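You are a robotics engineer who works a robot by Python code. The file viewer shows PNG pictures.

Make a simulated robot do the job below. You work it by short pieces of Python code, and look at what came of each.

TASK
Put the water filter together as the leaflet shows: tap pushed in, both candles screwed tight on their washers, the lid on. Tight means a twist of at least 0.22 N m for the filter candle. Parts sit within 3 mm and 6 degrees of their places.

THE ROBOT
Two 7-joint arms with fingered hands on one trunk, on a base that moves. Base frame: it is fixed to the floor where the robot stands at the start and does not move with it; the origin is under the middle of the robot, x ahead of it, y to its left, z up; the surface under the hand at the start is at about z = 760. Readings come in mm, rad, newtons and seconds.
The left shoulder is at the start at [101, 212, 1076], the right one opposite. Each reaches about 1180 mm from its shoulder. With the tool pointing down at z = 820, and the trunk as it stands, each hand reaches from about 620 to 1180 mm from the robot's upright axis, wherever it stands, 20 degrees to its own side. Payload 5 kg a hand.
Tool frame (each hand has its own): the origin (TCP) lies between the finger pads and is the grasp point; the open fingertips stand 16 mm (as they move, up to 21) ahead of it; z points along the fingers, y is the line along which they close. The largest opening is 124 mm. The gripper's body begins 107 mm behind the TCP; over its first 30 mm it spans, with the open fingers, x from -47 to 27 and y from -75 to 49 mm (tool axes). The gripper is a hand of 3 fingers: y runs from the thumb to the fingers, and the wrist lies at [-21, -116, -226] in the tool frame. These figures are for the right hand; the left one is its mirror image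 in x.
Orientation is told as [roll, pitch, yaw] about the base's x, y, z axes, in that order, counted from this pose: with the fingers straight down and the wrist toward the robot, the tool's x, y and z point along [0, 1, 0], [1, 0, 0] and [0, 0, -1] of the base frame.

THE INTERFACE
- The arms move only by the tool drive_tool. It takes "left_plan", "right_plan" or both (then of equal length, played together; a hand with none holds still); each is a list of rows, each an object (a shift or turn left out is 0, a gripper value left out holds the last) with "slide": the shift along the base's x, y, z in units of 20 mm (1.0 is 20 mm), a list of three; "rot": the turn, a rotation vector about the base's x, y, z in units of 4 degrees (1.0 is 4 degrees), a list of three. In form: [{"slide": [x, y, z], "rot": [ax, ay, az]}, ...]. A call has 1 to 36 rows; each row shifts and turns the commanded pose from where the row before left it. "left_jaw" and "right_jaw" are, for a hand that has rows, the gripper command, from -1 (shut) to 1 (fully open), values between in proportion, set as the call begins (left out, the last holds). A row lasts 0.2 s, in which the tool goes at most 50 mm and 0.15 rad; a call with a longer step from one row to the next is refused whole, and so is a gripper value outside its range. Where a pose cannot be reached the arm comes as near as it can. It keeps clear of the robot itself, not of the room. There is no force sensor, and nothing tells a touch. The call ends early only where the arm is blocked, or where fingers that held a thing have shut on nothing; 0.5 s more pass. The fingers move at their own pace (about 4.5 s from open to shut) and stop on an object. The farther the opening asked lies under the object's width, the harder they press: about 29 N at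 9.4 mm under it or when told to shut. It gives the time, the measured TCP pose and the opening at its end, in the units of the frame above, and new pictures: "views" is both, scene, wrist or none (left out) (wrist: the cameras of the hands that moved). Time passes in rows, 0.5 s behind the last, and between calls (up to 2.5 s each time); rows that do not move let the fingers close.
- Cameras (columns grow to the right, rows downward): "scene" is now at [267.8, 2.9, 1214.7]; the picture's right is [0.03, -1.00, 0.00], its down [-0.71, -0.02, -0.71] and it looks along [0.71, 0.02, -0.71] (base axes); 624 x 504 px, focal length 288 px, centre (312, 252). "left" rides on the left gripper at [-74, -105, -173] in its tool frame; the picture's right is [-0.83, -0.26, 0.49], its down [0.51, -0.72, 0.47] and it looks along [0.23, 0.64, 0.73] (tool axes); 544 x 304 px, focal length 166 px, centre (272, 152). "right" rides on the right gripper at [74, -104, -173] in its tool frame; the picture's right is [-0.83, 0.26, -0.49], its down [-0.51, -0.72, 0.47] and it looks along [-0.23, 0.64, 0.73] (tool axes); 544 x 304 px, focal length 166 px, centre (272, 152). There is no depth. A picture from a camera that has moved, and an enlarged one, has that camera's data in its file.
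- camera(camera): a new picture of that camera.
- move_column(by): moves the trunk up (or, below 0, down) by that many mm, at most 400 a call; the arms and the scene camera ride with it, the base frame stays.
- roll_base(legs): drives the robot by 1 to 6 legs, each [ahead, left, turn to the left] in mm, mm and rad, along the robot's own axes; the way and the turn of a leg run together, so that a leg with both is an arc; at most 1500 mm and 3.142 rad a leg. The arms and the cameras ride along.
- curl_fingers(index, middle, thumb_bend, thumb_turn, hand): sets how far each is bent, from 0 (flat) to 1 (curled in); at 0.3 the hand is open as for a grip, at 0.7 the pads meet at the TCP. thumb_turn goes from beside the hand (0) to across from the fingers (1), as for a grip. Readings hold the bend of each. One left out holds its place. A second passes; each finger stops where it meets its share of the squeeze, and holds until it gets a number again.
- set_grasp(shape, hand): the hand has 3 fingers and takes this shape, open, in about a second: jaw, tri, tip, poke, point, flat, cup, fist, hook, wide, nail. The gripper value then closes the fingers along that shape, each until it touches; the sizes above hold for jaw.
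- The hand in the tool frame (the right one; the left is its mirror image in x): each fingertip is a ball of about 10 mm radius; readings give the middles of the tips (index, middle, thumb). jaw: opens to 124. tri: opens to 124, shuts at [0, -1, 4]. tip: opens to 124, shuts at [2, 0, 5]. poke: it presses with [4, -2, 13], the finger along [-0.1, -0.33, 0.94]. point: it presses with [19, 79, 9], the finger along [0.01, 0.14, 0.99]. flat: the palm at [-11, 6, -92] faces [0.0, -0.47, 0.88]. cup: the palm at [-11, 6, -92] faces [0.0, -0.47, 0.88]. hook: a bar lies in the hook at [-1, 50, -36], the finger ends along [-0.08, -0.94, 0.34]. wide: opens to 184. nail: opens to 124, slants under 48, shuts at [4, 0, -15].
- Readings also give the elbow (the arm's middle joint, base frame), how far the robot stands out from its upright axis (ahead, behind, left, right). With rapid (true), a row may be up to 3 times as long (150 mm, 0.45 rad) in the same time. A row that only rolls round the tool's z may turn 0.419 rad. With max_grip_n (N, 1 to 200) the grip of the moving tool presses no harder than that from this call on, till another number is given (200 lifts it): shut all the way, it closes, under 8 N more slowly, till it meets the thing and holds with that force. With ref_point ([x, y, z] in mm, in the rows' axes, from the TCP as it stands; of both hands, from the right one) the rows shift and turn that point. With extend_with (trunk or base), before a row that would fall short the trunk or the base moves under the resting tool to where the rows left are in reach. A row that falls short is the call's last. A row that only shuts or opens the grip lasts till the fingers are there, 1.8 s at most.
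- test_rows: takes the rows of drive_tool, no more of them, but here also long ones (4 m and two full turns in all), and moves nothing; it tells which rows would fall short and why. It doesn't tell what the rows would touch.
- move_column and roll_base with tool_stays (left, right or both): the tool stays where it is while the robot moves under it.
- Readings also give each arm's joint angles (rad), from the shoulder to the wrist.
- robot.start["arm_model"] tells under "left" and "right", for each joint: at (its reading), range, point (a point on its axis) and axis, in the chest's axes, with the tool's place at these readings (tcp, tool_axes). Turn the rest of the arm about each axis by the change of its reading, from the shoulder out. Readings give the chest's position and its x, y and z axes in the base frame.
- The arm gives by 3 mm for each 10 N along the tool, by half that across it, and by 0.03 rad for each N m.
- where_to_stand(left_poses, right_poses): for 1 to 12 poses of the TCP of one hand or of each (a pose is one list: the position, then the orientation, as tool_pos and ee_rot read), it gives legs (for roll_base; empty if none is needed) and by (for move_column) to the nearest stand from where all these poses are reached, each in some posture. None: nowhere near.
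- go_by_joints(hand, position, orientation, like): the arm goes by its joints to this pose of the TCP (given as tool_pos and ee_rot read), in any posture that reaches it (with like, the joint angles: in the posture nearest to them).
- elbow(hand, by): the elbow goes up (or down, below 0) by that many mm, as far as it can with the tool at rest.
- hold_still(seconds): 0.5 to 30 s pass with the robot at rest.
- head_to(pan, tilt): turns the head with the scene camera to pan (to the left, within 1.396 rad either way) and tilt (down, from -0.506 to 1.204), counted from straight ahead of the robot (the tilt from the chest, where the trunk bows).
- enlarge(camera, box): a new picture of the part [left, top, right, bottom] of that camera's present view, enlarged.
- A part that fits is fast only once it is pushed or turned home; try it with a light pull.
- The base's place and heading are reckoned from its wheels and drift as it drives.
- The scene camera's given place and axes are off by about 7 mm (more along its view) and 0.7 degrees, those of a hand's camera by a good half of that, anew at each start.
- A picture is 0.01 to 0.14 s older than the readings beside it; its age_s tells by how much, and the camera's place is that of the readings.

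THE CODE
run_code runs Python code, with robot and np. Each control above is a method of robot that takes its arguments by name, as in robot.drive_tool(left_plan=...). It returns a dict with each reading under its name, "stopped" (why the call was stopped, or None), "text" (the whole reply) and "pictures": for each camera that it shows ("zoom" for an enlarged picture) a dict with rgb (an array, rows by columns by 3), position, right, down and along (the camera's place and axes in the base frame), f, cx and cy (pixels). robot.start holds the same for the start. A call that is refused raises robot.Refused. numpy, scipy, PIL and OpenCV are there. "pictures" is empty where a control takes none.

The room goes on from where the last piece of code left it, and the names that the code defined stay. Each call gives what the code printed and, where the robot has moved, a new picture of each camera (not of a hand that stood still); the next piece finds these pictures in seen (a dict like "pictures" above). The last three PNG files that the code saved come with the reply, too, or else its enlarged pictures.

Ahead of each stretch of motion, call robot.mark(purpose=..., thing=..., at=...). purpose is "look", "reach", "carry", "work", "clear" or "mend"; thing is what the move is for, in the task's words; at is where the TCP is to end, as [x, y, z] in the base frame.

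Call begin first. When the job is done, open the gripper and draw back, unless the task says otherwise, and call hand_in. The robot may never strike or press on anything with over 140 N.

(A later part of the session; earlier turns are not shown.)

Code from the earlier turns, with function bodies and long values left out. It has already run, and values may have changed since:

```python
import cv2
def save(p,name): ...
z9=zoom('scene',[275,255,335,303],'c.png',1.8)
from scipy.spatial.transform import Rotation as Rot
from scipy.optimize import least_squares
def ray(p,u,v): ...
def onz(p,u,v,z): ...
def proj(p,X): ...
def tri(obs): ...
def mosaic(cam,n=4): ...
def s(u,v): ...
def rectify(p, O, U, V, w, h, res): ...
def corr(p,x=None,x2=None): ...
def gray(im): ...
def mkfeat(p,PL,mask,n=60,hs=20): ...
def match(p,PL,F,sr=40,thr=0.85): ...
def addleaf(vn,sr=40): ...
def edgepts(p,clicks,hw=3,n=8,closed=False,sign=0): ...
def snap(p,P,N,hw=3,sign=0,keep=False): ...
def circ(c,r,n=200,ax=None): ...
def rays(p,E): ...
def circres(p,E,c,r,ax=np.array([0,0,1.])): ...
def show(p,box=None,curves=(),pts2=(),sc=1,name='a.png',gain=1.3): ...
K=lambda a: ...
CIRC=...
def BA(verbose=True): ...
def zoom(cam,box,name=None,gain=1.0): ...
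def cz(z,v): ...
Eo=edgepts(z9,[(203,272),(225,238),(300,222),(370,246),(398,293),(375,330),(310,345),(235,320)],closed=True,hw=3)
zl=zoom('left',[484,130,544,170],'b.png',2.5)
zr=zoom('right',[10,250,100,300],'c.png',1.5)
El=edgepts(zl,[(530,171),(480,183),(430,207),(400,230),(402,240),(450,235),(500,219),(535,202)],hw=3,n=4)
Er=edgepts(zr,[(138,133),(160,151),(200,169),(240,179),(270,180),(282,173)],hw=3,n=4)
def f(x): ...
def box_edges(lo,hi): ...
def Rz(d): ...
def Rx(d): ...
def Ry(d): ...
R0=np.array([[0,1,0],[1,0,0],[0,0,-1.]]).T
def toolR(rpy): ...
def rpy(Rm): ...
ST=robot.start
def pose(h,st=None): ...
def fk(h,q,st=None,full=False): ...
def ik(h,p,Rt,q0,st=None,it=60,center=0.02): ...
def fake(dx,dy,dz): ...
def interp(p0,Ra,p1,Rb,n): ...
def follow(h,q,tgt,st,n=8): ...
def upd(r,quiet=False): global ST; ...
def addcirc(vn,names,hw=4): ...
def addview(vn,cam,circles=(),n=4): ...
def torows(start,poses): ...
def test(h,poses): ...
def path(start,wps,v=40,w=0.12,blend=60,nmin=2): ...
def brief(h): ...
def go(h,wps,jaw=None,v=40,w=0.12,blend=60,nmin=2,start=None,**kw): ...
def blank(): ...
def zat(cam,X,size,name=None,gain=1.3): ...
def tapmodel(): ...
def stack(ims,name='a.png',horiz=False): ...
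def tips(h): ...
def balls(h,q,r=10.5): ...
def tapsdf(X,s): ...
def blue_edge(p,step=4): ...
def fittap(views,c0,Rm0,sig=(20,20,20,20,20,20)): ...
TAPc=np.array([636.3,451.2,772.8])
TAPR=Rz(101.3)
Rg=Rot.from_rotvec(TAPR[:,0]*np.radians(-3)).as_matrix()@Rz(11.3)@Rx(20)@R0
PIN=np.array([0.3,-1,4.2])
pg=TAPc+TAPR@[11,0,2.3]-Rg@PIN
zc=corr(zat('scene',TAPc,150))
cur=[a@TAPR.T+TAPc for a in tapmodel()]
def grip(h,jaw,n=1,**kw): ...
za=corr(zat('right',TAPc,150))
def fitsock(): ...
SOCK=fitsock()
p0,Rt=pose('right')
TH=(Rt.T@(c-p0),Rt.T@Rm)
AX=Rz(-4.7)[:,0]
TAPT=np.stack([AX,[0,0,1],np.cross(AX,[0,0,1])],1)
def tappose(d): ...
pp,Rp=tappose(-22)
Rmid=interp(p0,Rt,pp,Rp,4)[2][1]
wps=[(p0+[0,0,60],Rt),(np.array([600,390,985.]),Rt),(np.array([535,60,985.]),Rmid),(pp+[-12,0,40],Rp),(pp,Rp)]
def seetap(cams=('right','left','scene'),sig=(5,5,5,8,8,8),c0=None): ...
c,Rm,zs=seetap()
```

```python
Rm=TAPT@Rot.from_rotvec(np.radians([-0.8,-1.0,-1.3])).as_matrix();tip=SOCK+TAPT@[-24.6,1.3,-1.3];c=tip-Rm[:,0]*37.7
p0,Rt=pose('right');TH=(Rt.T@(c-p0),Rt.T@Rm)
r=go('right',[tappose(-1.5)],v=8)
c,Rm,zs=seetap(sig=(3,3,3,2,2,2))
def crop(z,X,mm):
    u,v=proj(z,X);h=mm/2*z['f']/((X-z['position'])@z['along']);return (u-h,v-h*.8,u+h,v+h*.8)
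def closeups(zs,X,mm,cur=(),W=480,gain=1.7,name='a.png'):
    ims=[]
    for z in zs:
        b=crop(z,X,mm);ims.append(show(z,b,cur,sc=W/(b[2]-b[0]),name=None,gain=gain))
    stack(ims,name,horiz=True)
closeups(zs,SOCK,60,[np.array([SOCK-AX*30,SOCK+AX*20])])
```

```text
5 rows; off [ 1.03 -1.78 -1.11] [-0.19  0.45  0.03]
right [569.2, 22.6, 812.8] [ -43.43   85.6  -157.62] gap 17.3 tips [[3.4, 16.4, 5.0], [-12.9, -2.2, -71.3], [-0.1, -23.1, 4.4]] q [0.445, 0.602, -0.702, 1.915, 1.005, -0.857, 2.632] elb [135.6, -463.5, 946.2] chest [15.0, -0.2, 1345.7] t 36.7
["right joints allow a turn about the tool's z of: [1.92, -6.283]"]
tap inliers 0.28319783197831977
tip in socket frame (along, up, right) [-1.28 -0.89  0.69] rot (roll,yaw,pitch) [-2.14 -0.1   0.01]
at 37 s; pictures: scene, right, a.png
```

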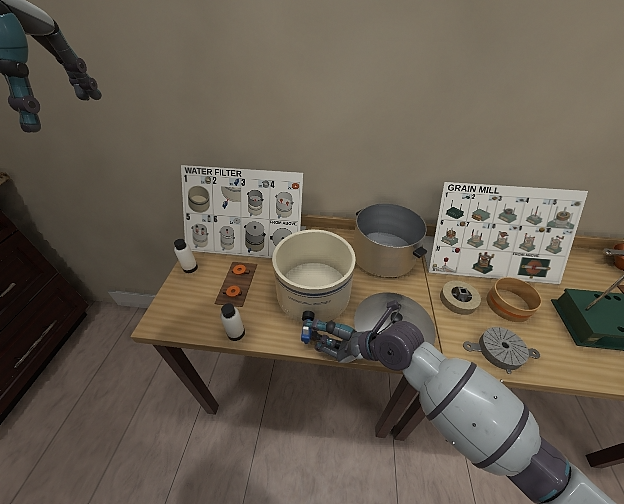

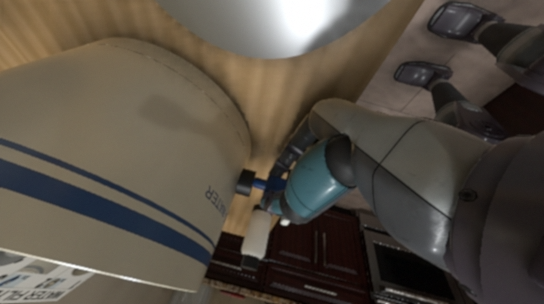

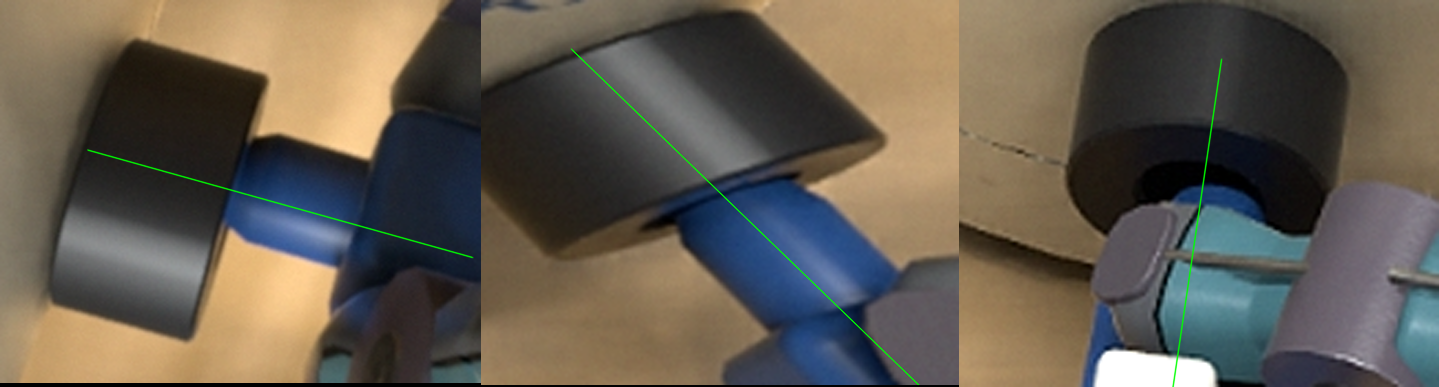

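```python
t=tappose(-1.5);CMD={'right':(t[0]+[0.87,-0.76,-0.3],t[1]),'left':pose('left')}
_go=go
def go(h,wps,**kw):
    r=_go(h,wps,start=CMD[h],**kw)
    CMD[h]=(np.array(wps[-1][0],float),wps[-1][1]) if not r['stopped'] else pose(h)
    return r
pc,Rc_=CMD['right'];pc=pc+[0,.8,1.0];Rc_=Rot.from_rotvec(AX*np.radians(0.8)).as_matrix()@Rc_
PUSH=lambda d:(pc+AX*(d+1.3),Rc_)
robot.mark(purpose='work',thing='tap',at=list(PUSH(16)[0]))
r=go('right',[PUSH(1),PUSH(17)],v=3,blend=1)
c,Rm,zs=seetap(sig=(3,3,3,2,2,2))
closeups(zs,SOCK-AX*10,90,[circ(SOCK,16.6,50,AX)],W=560)
```

```text
9 rows; off [-2.97  0.58 -0.01] [-0.44 -0.01  0.19]
right [584.3, 23.5, 814.6] [ -48.13   86.29 -162.15] gap 18.7 tips [[3.2, 14.6, 5.4], [-12.9, -2.2, -71.3], [0.1, -23.3, 3.9]] q [0.476, 0.597, -0.71, 1.881, 1.035, -0.846, 2.611] elb [146.5, -460.6, 949.8] chest [14.2, -0.3, 1347.6] t 39.0
["right joints allow a turn about the tool's z of: [1.92, -6.283]"]
tap inliers 0.2369146005509642
tip in socket frame (along, up, right) [13.02  3.48 -0.87] rot (roll,yaw,pitch) [-2.49  0.34  2.82]
at 39 s; pictures: scene, right, a.png
```

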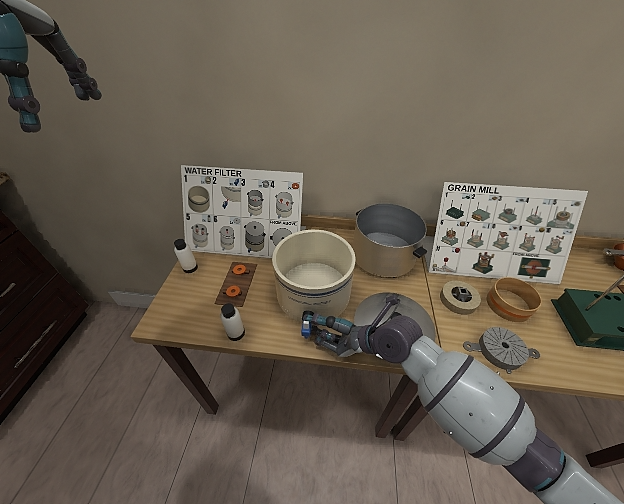

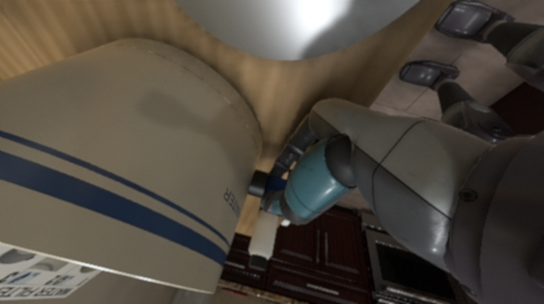

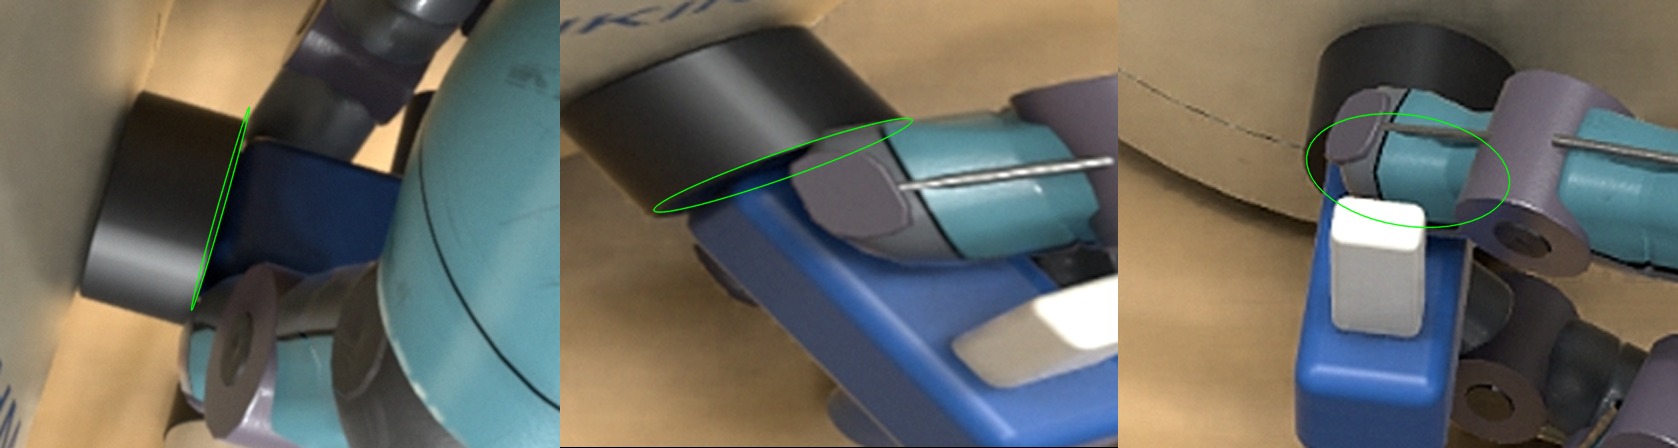

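```python
def gam(z,g=0.5):
    z=dict(z);z['rgb']=(255*(z['rgb']/255.)**g).astype(np.uint8);return z
def gapview():
    zs=[gam(corr(zat(k,SOCK-AX*5,80))) for k in ('right','left')]
    closeups(zs,SOCK-AX*3,55,[],W=750,gain=1.2)
gapview()
```

```text
at 39 s; pictures: a.png
```

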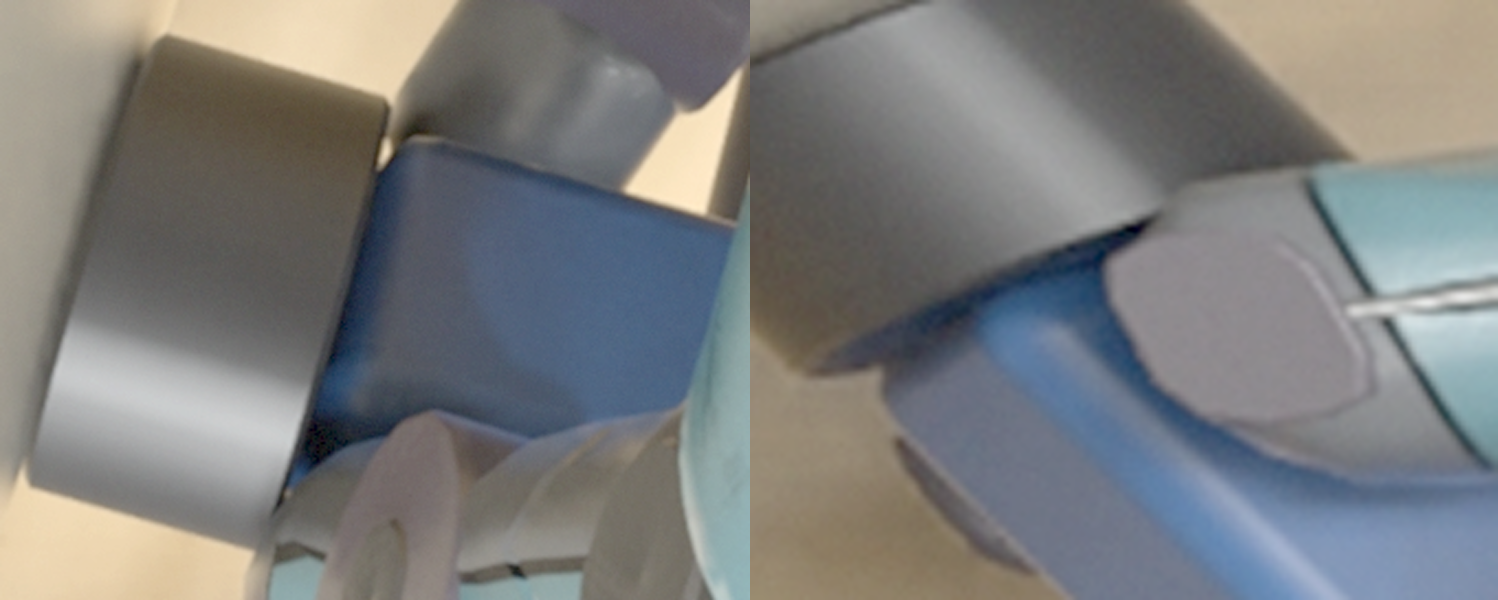

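```python
def tapstate():
    zs=[corr(zat(k,SOCK-AX*15,130)) for k in ('right','left','scene')]
    return zs
def topcrop(z,zh,res=0.1):
    return rectify(gam(z,.7),SOCK+AX*25+np.cross([0,0,1],AX)*25+[0,0,zh],-np.cross([0,0,1],AX),-AX,500,800,res)[0]
def sidecrop(z,off=11,res=0.1):
    return rectify(gam(z,.6),SOCK+AX*25-np.cross([0,0,1],AX)*off+[0,0,25],np.array([0,0,-1.]),-AX,500,800,res)[0]
T0=tapstate()
r=go('right',[PUSH(20)],v=2)
T1=tapstate()
def lines(im):
    im=im.copy()
    for y in (250,690): cv2.line(im,(0,y),(500,y),(0,255,0),1)
    return im
stack([lines(f) for f in (topcrop(T0[1],11),topcrop(T1[1],11),sidecrop(T0[0]),sidecrop(T1[0]))],horiz=True)
```

```text
4 rows; off [-8.16  0.33  0.69] [-0.02  0.62  0.34]
right [582.1, 23.0, 815.3] [ -56.15   85.77 -170.  ] gap 17.9 tips [[7.5, 14.6, 5.2], [-12.9, -2.2, -71.3], [1.8, -21.6, 2.9]] q [0.476, 0.597, -0.71, 1.88, 1.051, -0.85, 2.608] elb [145.7, -461.8, 948.3] chest [13.9, 0.7, 1346.2] t 40.0
["right joints allow a turn about the tool's z of: [1.92, -6.283]"]
at 40 s; pictures: scene, right, a.png
```

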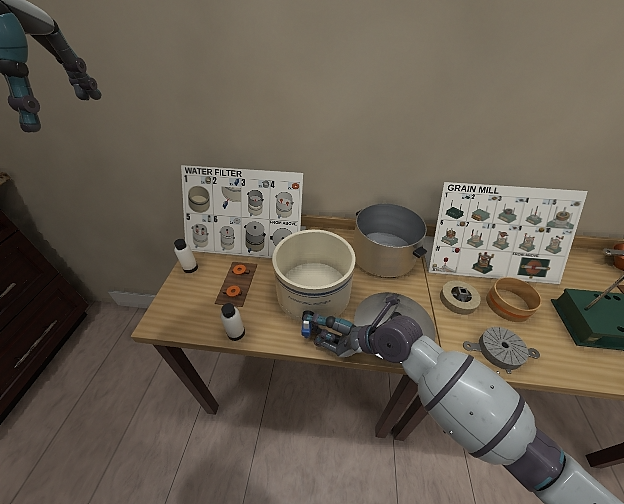

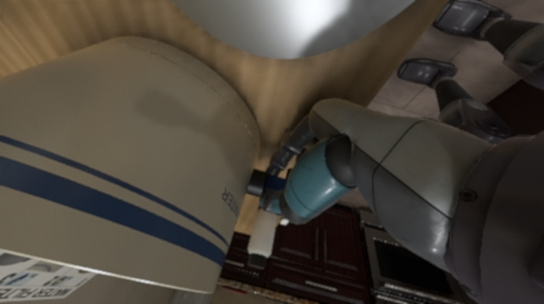

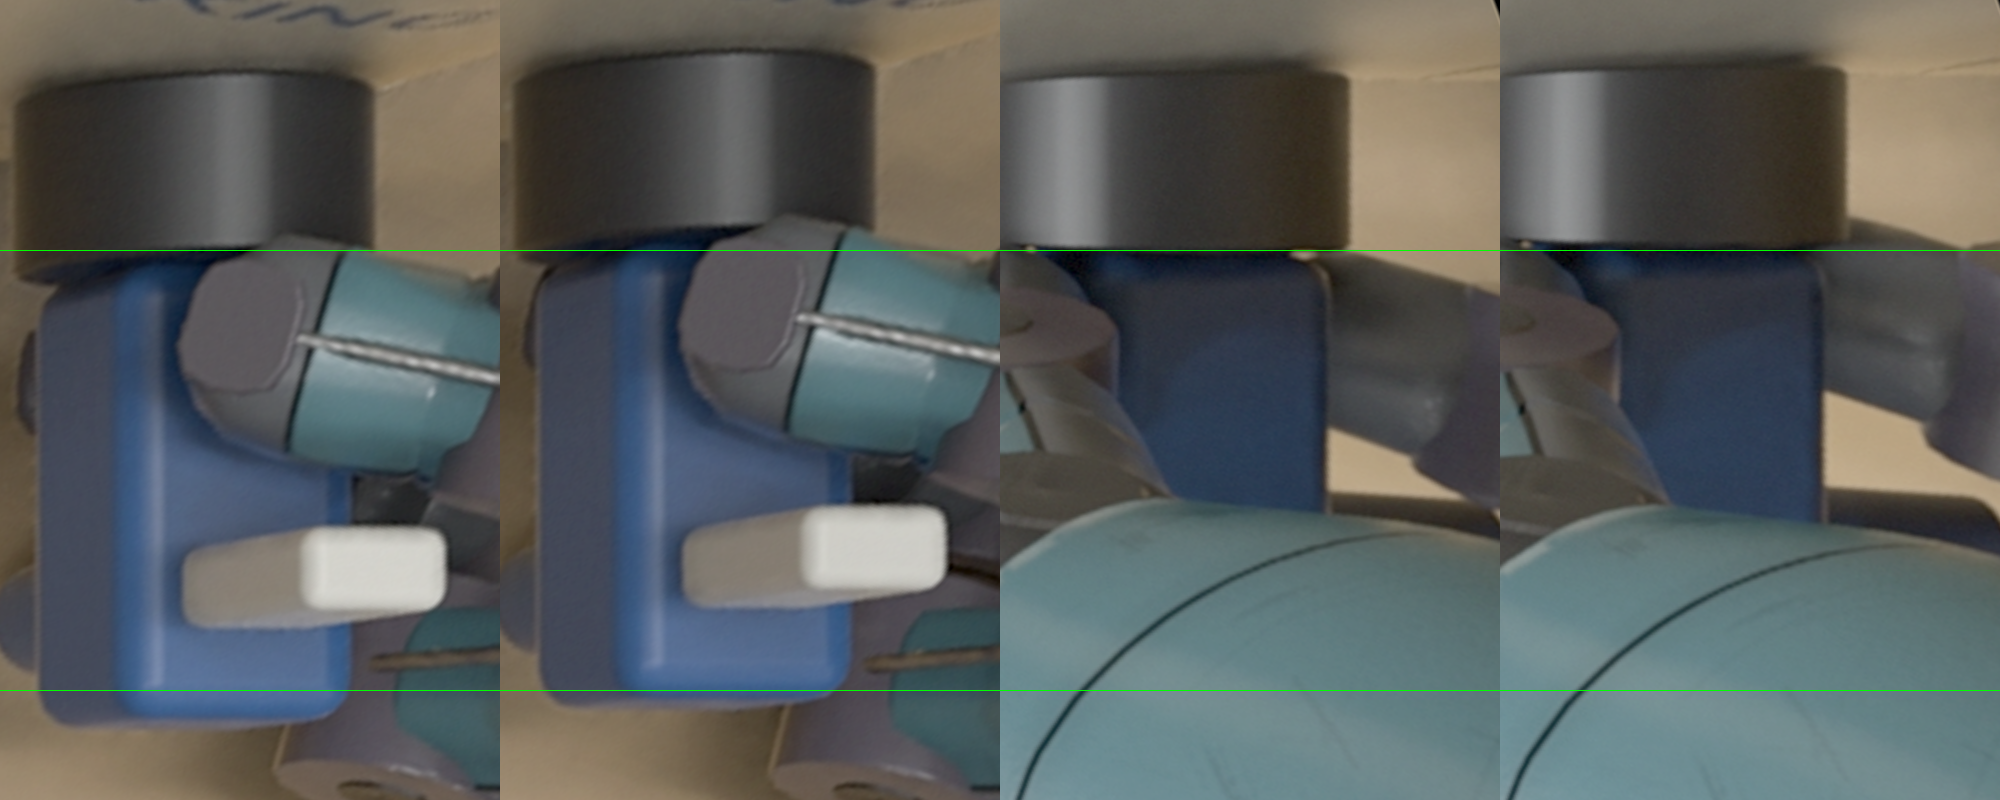

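```python
print(r['text'])
r2=robot.camera(camera='left');print(r2['text'],r2['pictures']['left']['position'],T0[1]['position'],T1[1]['position'])
def fitcirc(zs,c0,rad=None,hw=4,fixz=False,n=91,sign=0):
    c=np.array(c0,float);r0=c[3]
    for it,h_ in enumerate((hw,max(2,hw/2))):
        Es=[]
        for q in zs:
            H,W=q['rgb'].shape[:2];C=circ(c[:3],c[3],n)[:-1];uv=proj(q,C);t=np.roll(uv,-1,0)-np.roll(uv,1,0);N=np.stack([t[:,1],-t[:,0]],1);N/=np.linalg.norm(N,axis=1)[:,None]
            if ((uv-uv.mean(0))*N).sum()<0:N=-N
            ok=(uv[:,0]>6)&(uv[:,0]<W-6)&(uv[:,1]>6)&(uv[:,1]<H-6)&((C-q['position'])@q['along']>30)
            q['E']=snap(q,uv[ok],N[ok],h_,sign);Es.append(q['E'])
        f=lambda x:np.concatenate([circres(q,E,x[:3],x[3]) for q,E in zip(zs,Es) if len(E)])
        free=[0,1]+([] if fixz else [2])+([] if rad else [3])
        def g(y):
            x=c.copy();x[free]=y;return f(x)
        so=least_squares(g,c[free],loss='cauchy',f_scale=h_/4);c[free]=so.x
    return c
zz=[corr(zat(k,CIRC['crock'][:3],330)) for k in ('scene','left')]
print(fitcirc(zz[:1],CIRC['crock'],rad=1,hw=7,fixz=True),fitcirc(zz[1:],CIRC['crock'],rad=1,hw=7,fixz=True),CIRC['crock']);blank()
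```

```text
clock: 40.0
left_tool_pos: [641.9, 417.9, 1347.4]
left_ee_rot: [0.002, -0.004, 0.0]
left_finger_gap: 123.5
left_shape: jaw
left_bend: [0.3, 0.3, 0.3, 0.97]
left_fingertips: [[-8.1, 70.3, 4.5], [15.6, 71.4, 5.7], [0.1, -72.2, 1.4]]
left_joint angles: [1.333, 0.997, -0.318, 1.911, 1.115, -1.88, 0.482]
left_elbow: [289.7, 606.9, 1242.5]
right_tool_pos: [582.1, 23.0, 815.3]
right_ee_rot: [-0.98, 1.497, -2.967]
right_finger_gap: 17.9
right_shape: tip
right_bend: [0.66, 1.0, 0.62, 1.0]
right_fingertips: [[7.5, 14.6, 5.2], [-12.9, -2.2, -71.3], [1.8, -21.6, 2.9]]
right_joint angles: [0.476, 0.597, -0.71, 1.88, 1.051, -0.85, 2.608]
right_elbow: [145.7, -461.8, 948.3]
right joints allow a turn about the tool's z of: [1.92, -6.283]
trunk travel left (down, up): [-525.0, 39.0]
robot x, y, heading: [-2.1, -2.7, -0.001]
stands out: [738.0, 260.0, 703.0, 555.0]
chest position: [13.9, 0.7, 1346.2]
chest axes: [[0.9648, 0.0, -0.263], [0.0, 1.0, -0.0001], [0.263, 0.0001, 0.9648]]
head pan, tilt: [0.033, 0.785]
taken [ 538.8  343.8 1521.1] [ 539.91  342.97 1521.94] [ 539.31  343.57 1522.64]
[730.22  16.26 929.92 115.76] [732.24  17.07 929.92 115.76] [730.79  16.22 929.92 115.76]
at 40 s; pictures: a.png
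```

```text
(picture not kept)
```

```python
CMD['right']=pose('right');p0,Rt=CMD['right']
r=go('right',[(p0+AX*6,Rt)],v=3)
T2=tapstate()
stack([lines(f)[100:] for f in (topcrop(T1[1],11),topcrop(T2[1],11),sidecrop(T2[0]))],horiz=True)
```

```text
4 rows; off [-1.68  1.29  1.  ] [-0.1   0.45  0.12]
right [586.4, 23.8, 816.3] [ -55.86   85.31 -169.6 ] gap 18.3 tips [[7.5, 14.6, 5.2], [-12.9, -2.2, -71.3], [1.0, -23.0, 2.4]] q [0.487, 0.593, -0.71, 1.869, 1.061, -0.857, 2.602] elb [149.9, -459.5, 947.4] chest [14.0, 0.6, 1346.3] t 41.2
["right joints allow a turn about the tool's z of: [1.92, -6.283]"]
at 41 s; pictures: scene, right, a.png
```

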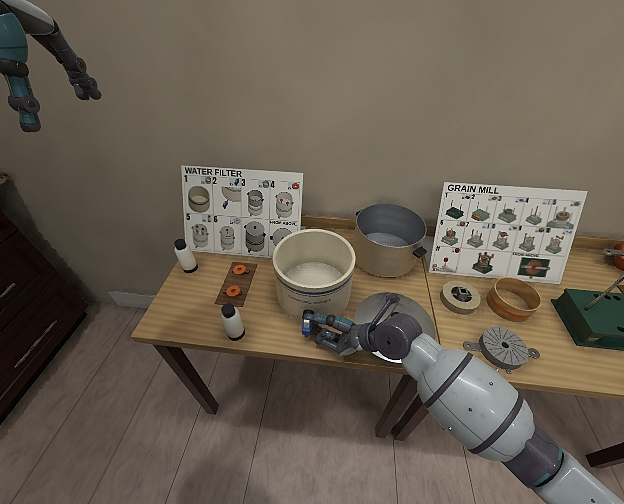

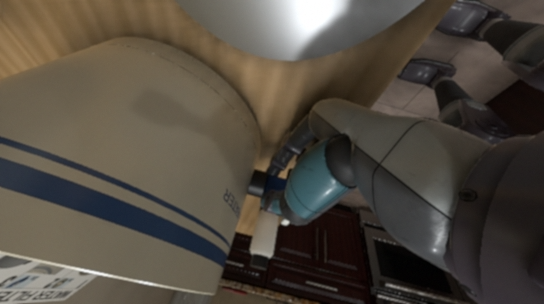

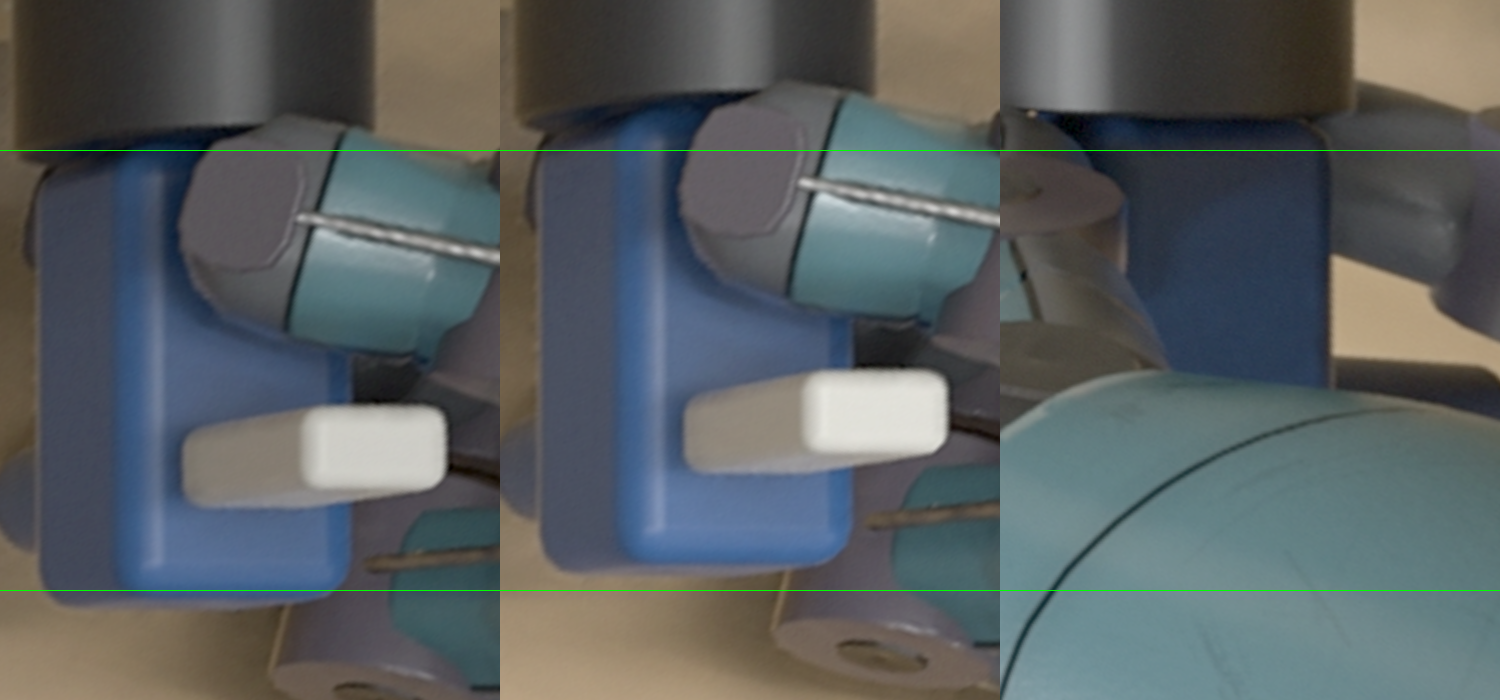

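```python
p0,Rt=CMD['right']
r=go('right',[(p0-AX*6,Rt)],v=3)
T3=tapstate()
stack([lines(f)[100:] for f in (topcrop(T2[1],11),topcrop(T3[1],11),sidecrop(T3[0]))],horiz=True)
```

```text
4 rows; off [4.6 0.  0.8] [-0.08  0.22 -0.06]
right [586.7, 23.0, 816.1] [ -55.63   85.54 -169.54] gap 18.3 tips [[7.5, 14.6, 5.2], [-12.9, -2.2, -71.3], [2.1, -23.1, 3.7]] q [0.48, 0.593, -0.709, 1.874, 1.051, -0.852, 2.608] elb [146.0, -458.6, 946.5] chest [14.0, 0.5, 1346.1] t 42.2
["right joints allow a turn about the tool's z of: [1.92, -6.283]"]
at 42 s; pictures: scene, a.png
```

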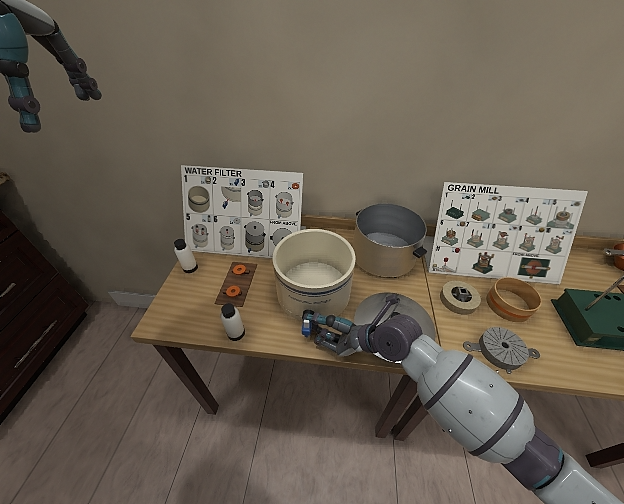

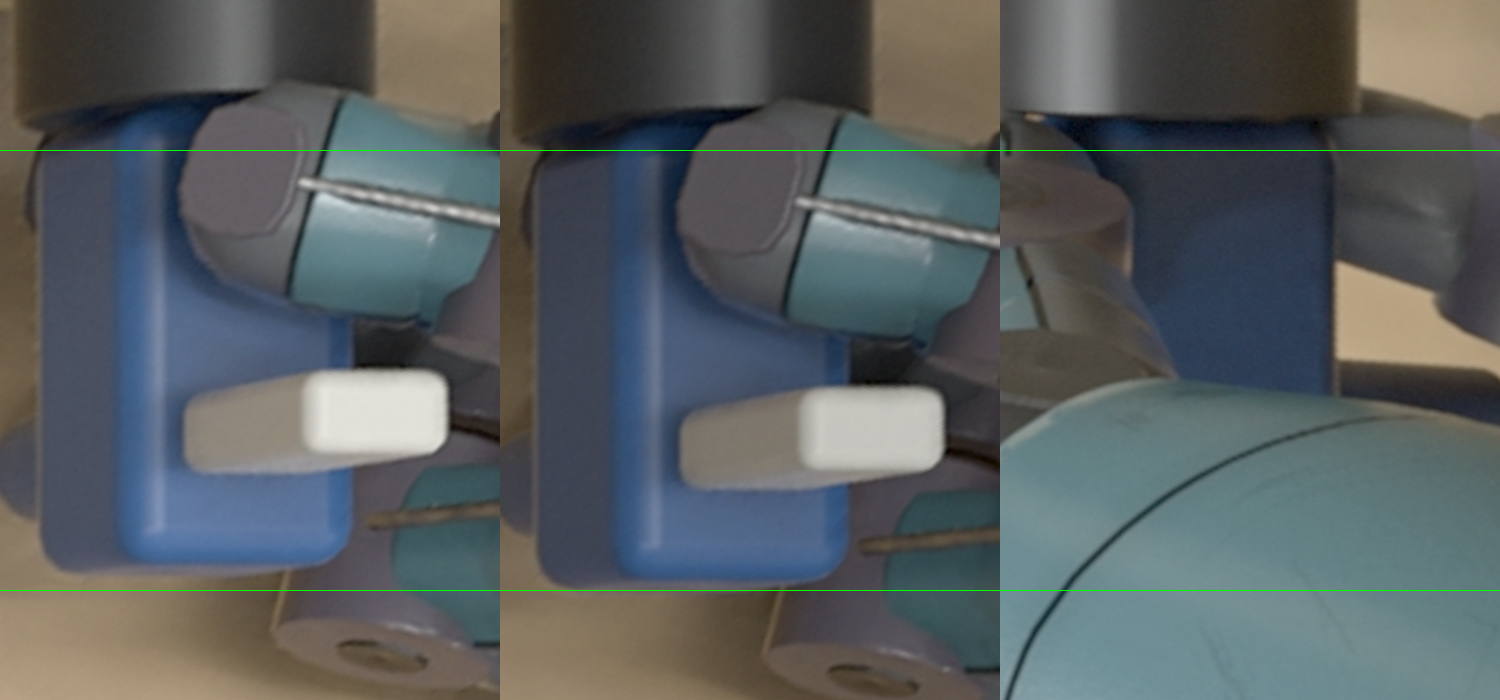

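```python
for q in ([0.445, 0.602, -0.702, 1.915, 1.005, -0.857, 2.632],[0.476, 0.597, -0.71, 1.881, 1.035, -0.846, 2.611],[0.476, 0.597, -0.71, 1.88, 1.051, -0.85, 2.608],[0.487, 0.593, -0.71, 1.869, 1.061, -0.857, 2.602],ST['right_joint angles']): print(fk('right',q)[0])
p0,Rt=CMD['right']
r=go('right',[(p0-AX*3.5,Rt)],v=3)
print(fk('right',ST['right_joint angles'])[0],ST['left_tool_pos'],ST['left_ee_rot'])
T4=tapstate()
stack([lines(f)[100:] for f in (topcrop(T3[2],11),topcrop(T4[2],11),topcrop(T4[1],11),sidecrop(T4[0]))],horiz=True)
```

```text
[567.92  23.56 813.46]
[584.46  22.91 814.78]
[582.32  24.11 814.68]
[587.59  24.09 815.28]
[585.48  24.32 814.54]
3 rows; off [7.59 0.01 0.8 ] [-0.14  0.09 -0.22]
right [586.2, 23.3, 816.1] [ -54.49   85.66 -168.56] gap 18.3 tips [[9.9, 15.4, 5.0], [-12.9, -2.2, -71.3], [2.1, -23.1, 3.7]] q [0.476, 0.593, -0.707, 1.88, 1.042, -0.85, 2.611] elb [145.9, -459.4, 950.2] chest [14.6, -0.6, 1345.7] t 43.0
["right joints allow a turn about the tool's z of: [1.92, -6.283]"]
[584.8   23.52 815.2 ] [644.4, 417.0, 1347.3] [0.0, -0.002, 0.0]
at 43 s; pictures: scene, a.png
```

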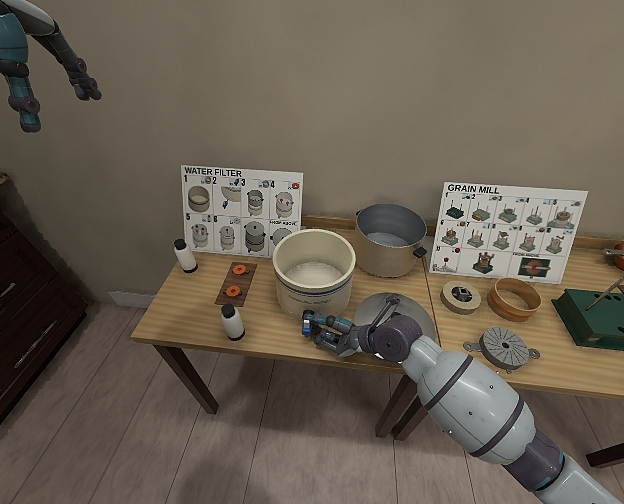

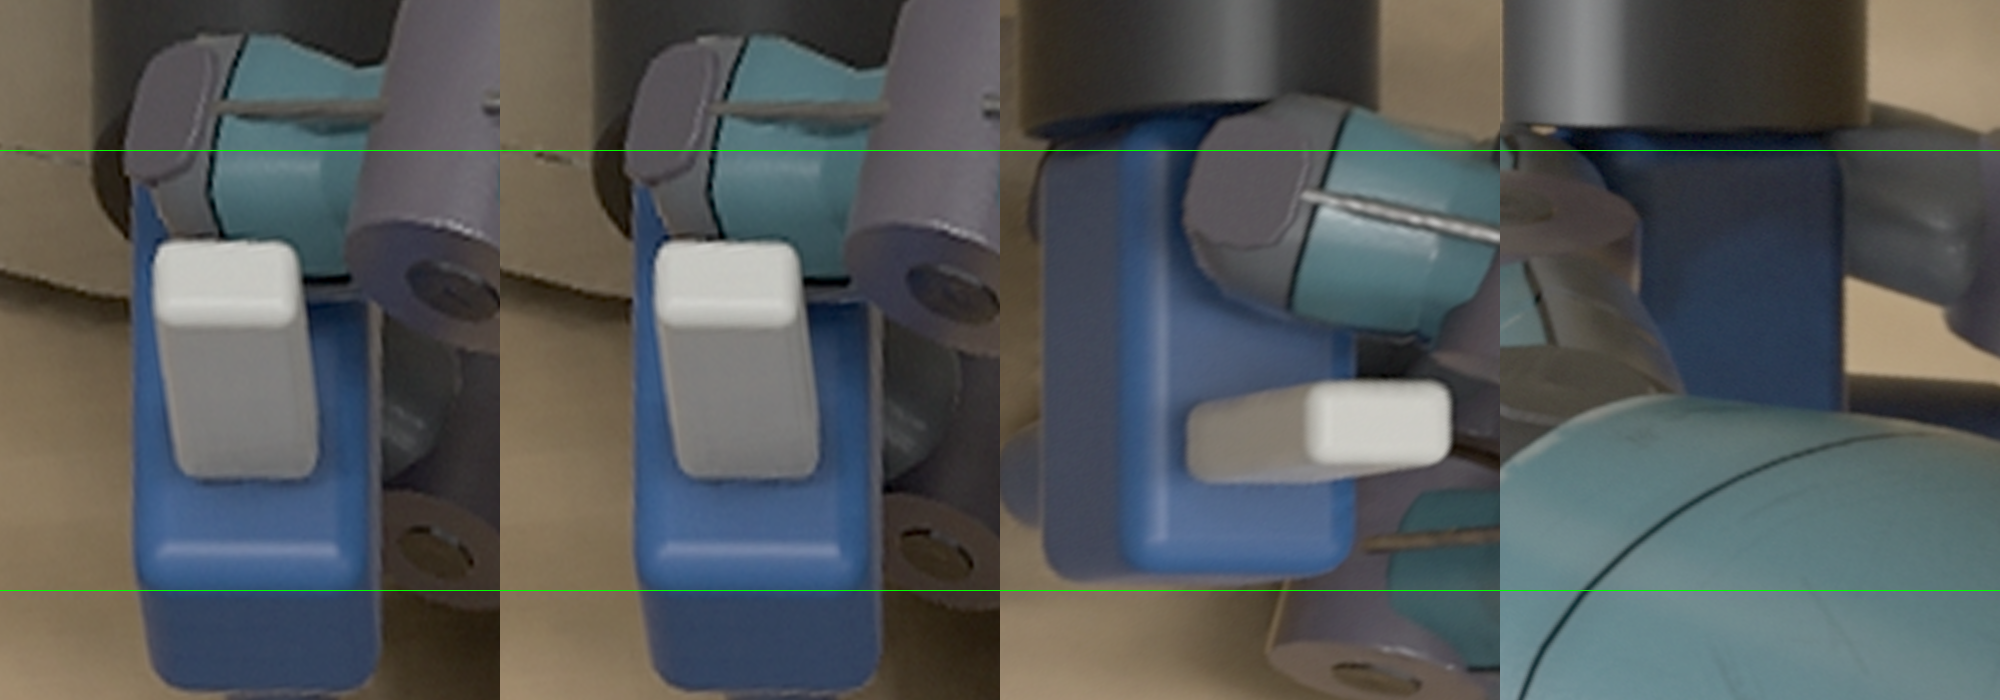

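```python
CMD['right']=PUSH(20+6-6-3.5);print(CMD['right'][0])
r=go('right',[PUSH(13)],v=3)
print(ST['left_tool_pos'],ST['left_ee_rot'])
T5=tapstate()
stack([lines(f)[100:] for f in (topcrop(T4[2],11),topcrop(T5[2],11),topcrop(T5[1],11),sidecrop(T5[0]))],horiz=True)
```

```text
[586.78  22.96 814.61]
3 rows; off [ 2.31  0.35 -0.11] [-0.24  0.46  0.01]
right [585.6, 23.6, 814.5] [ -52.77   85.89 -166.96] gap 17.9 tips [[9.9, 15.4, 5.0], [-12.9, -2.2, -71.3], [0.8, -22.0, 2.8]] q [0.471, 0.593, -0.705, 1.881, 1.035, -0.848, 2.613] elb [143.9, -460.3, 946.9] chest [13.8, 0.0, 1346.7] t 43.9
["right joints allow a turn about the tool's z of: [1.92, -6.283]"]
[645.0, 417.2, 1346.3] [0.0, -0.002, 0.0]
at 44 s; pictures: scene, a.png
```

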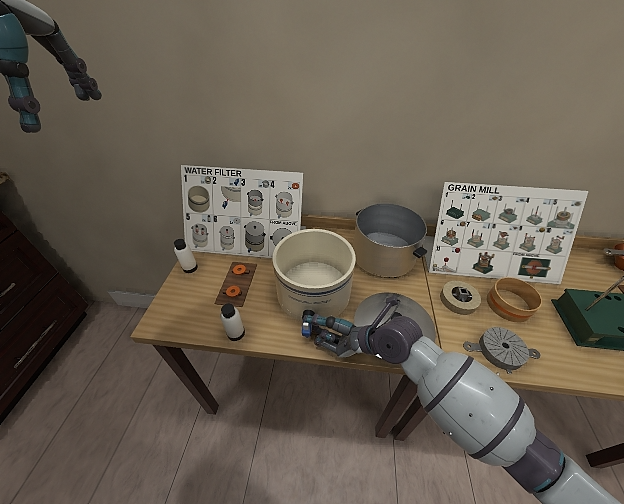

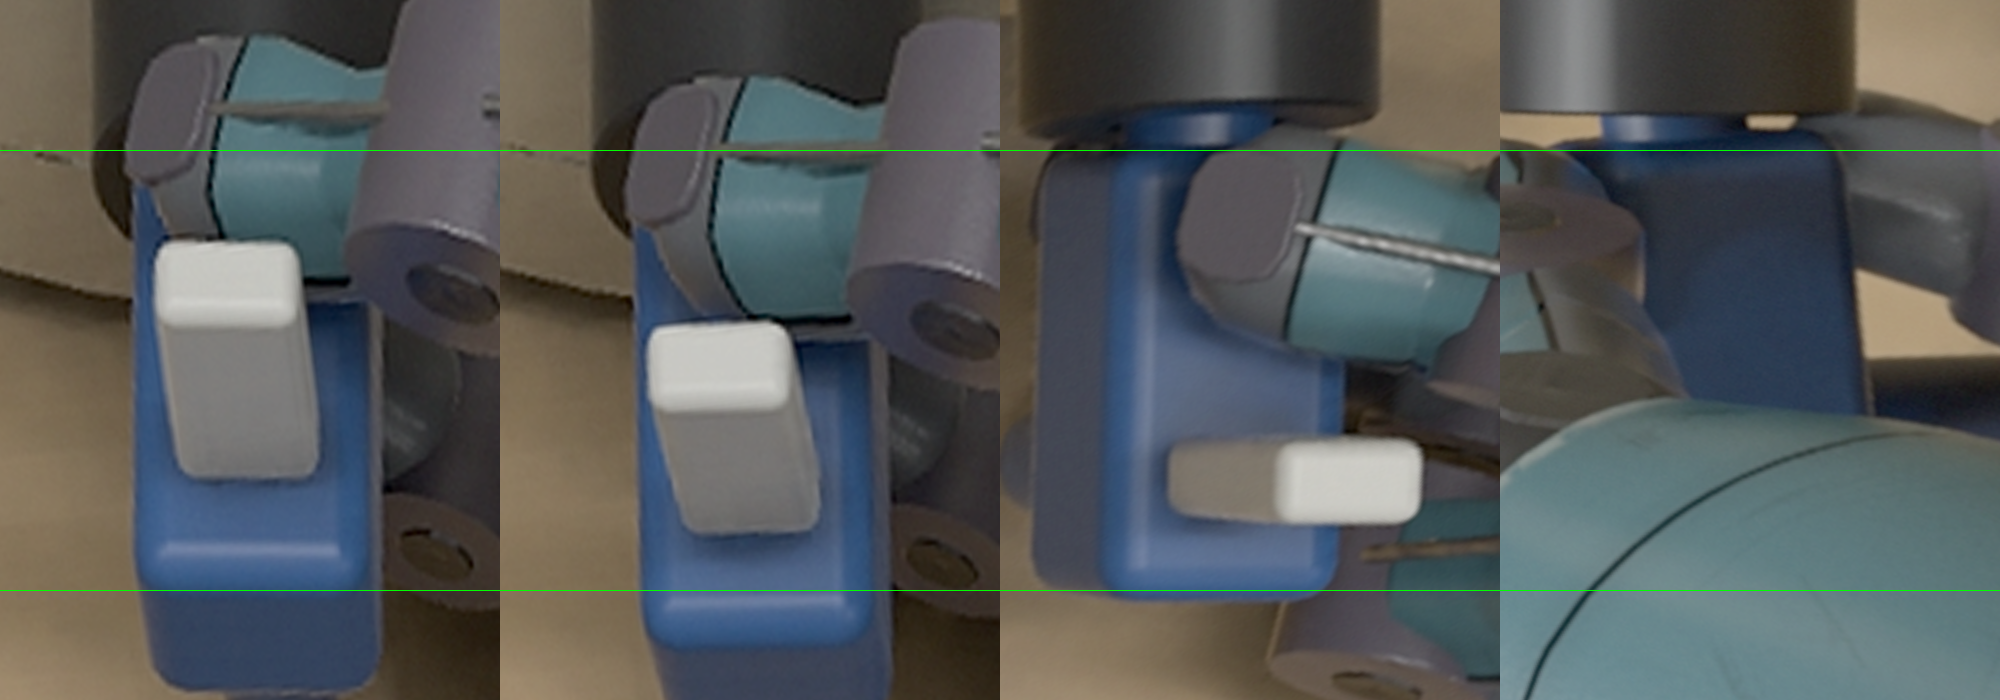

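```python
robot.mark(purpose='mend',thing='tap',at=list(PUSH(8)[0]))
r=grip('right',-0.48)
zz=[corr(zat(k,CIRC['crock'][:3],330)) for k in ('scene',)]
cn=fitcirc(zz,CIRC['crock']+[3,0,0,0],rad=1,hw=7,fixz=True);print(cn)
SOCK0=SOCK.copy();SOCK=SOCK0+cn[:3]-CIRC['crock'][:3]
TS=np.array([22,11,11,2.5,37.7,6.7,5.7,-10.5,33.5,7.3,5.8])
def tapmodel():
    m=box_edges([-22,-11,-11],[22,11,11])+box_edges([-14,11,-7],[-6.5,38,7])
    m+=[circ([38,0,0],6,40,[1,0,0]),circ([-10.5,-33.5,0],5.8,40,[0,1,0])]
    return m
c,Rm,zs=seetap(sig=(3,3,3,4,4,4),c0=(SOCK-AX*24.5+[0,0,-1.5],TAPT@Rz(3)))
print((tips('right')-c)@Rm)
```

```text
right [583.7, 23.4, 815.7] [ -51.17   86.29 -165.36] gap 35.3 tips [[1.9, 26.3, 4.4], [-12.5, -5.1, -58.2], [-0.2, -27.3, 3.3]] q [0.469, 0.595, -0.705, 1.887, 1.03, -0.845, 2.613] elb [143.6, -461.7, 946.7] chest [15.7, -0.0, 1345.8] t 45.3
["right joints allow a turn about the tool's z of: [1.92, -6.283]"]
[733.67  16.01 929.92 115.76]
tap inliers 0.1897810218978102
tip in socket frame (along, up, right) [12.74  3.06 -1.11] rot (roll,yaw,pitch) [-1.86  0.67  4.65]
[[  7.91 -30.07   1.96]
 [-22.32   5.33  56.23]
 [ 13.19  23.32   2.92]]
at 45 s; pictures: scene, right, a.png
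```

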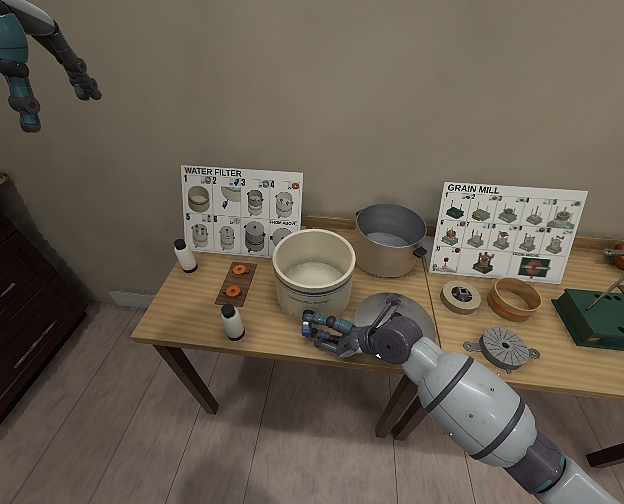

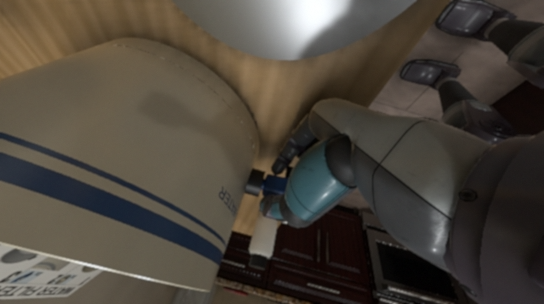

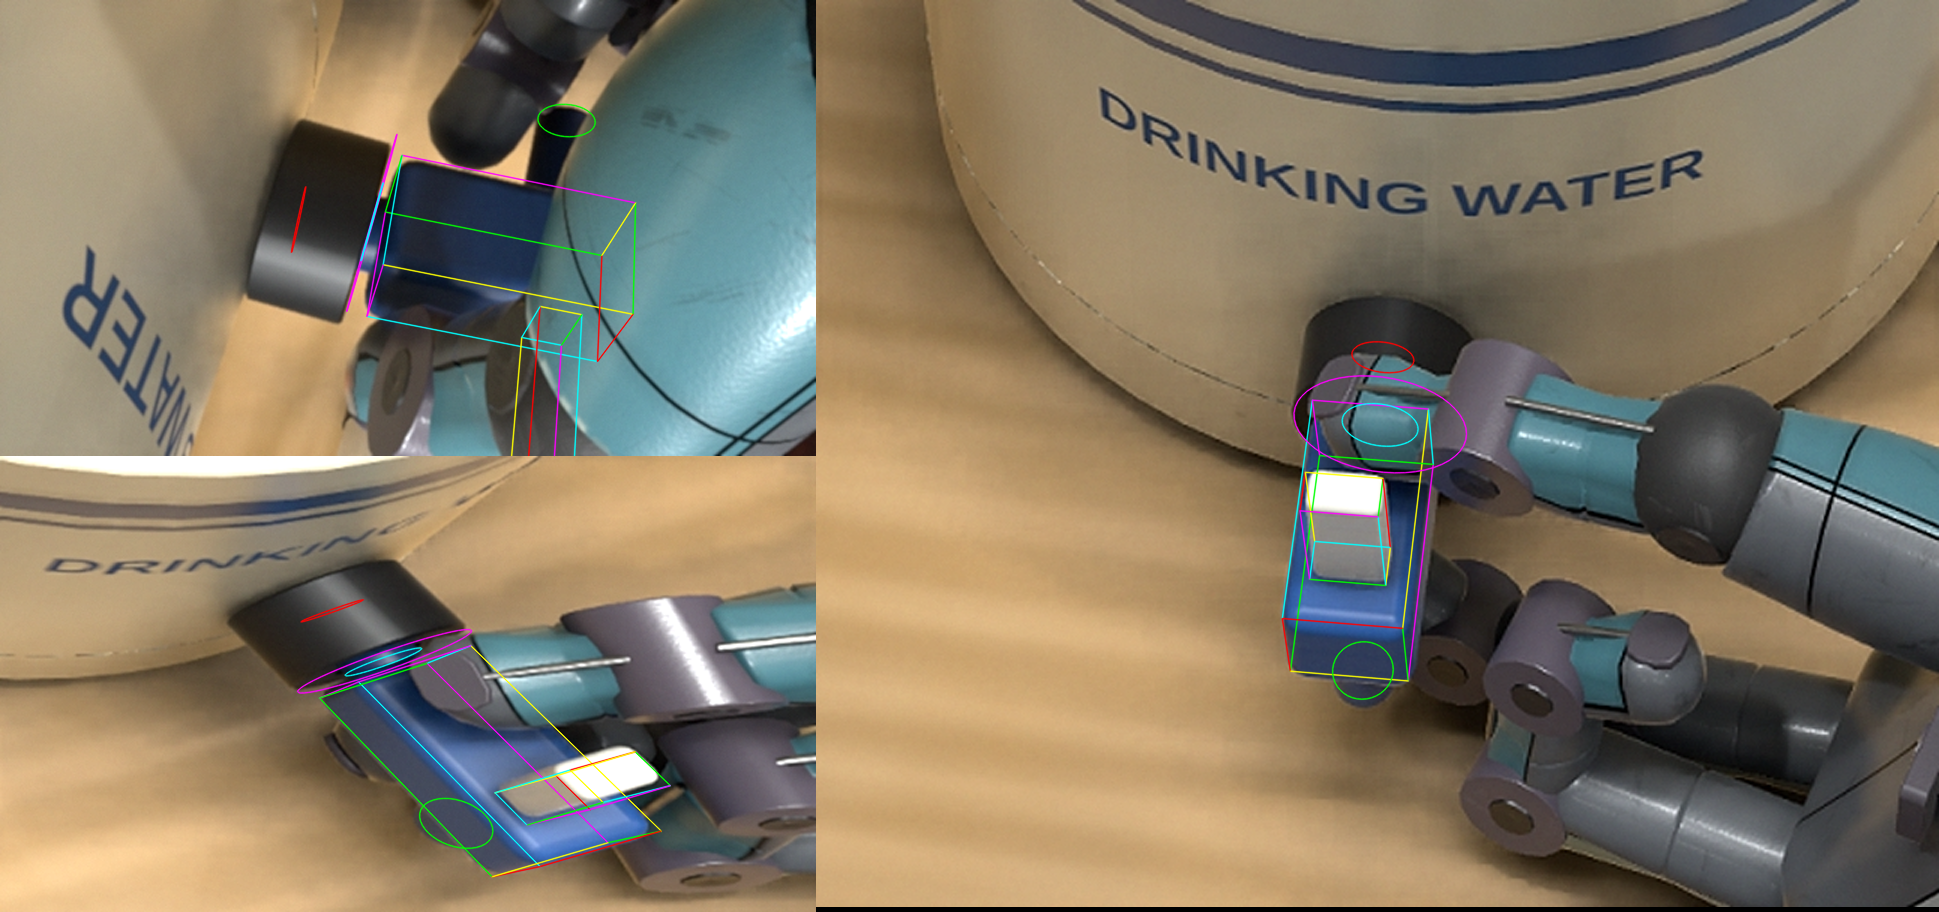

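```python
LAT=TAPT[:,2]
p0,Rt=CMD['right']
r=go('right',[(p0-AX*3.5-LAT*1.5+[0,0,.5],Rot.from_rotvec(LAT*np.radians(4)).as_matrix()@Rt)],v=5)
r=grip('right',-1,max_grip_n=16)
c,Rm,zs=seetap(sig=(3,3,3,4,4,4),c0=(c,Rm))
print((tips('right')-c)@Rm)
closeups(zs,SOCK-AX*18,90,[a@Rm.T+c for a in tapmodel()],W=560)
```

```text
3 rows; off [ 0.08 -0.33 -0.31] [-0.28  0.23  0.15]
right [580.0, 24.7, 814.8] [ 33.12  88.69 -80.96] gap 35.2 tips [[1.9, 26.3, 4.4], [-12.0, -5.1, -57.3], [-0.2, -27.3, 3.3]] q [0.445, 0.595, -0.705, 1.897, 0.986, -0.796, 2.581] elb [136.2, -458.7, 939.7] chest [15.7, -0.0, 1345.8] t 46.4
["right joints allow a turn about the tool's z of: [2.094, -6.283]"]
right [580.3, 25.2, 815.1] [ 31.74  88.75 -82.45] gap 24.1 tips [[3.4, 18.2, 4.1], [-12.9, -3.6, -63.8], [0.4, -21.1, 2.4]] q [0.445, 0.595, -0.705, 1.895, 0.986, -0.796, 2.581] elb [132.2, -459.3, 939.2] chest [15.8, 0.1, 1345.8] t 47.9
["right joints allow a turn about the tool's z of: [2.094, -6.283]"]
tap inliers 0.10611735330836454
tip in socket frame (along, up, right) [12.74  3.78  1.9 ] rot (roll,yaw,pitch) [-7.82 -1.79  8.44]
[[  6.5  -20.74  -2.84]
 [-26.57  -0.85  59.3 ]
 [  8.8   18.31   2.31]]
at 48 s; pictures: scene, right, a.png
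```

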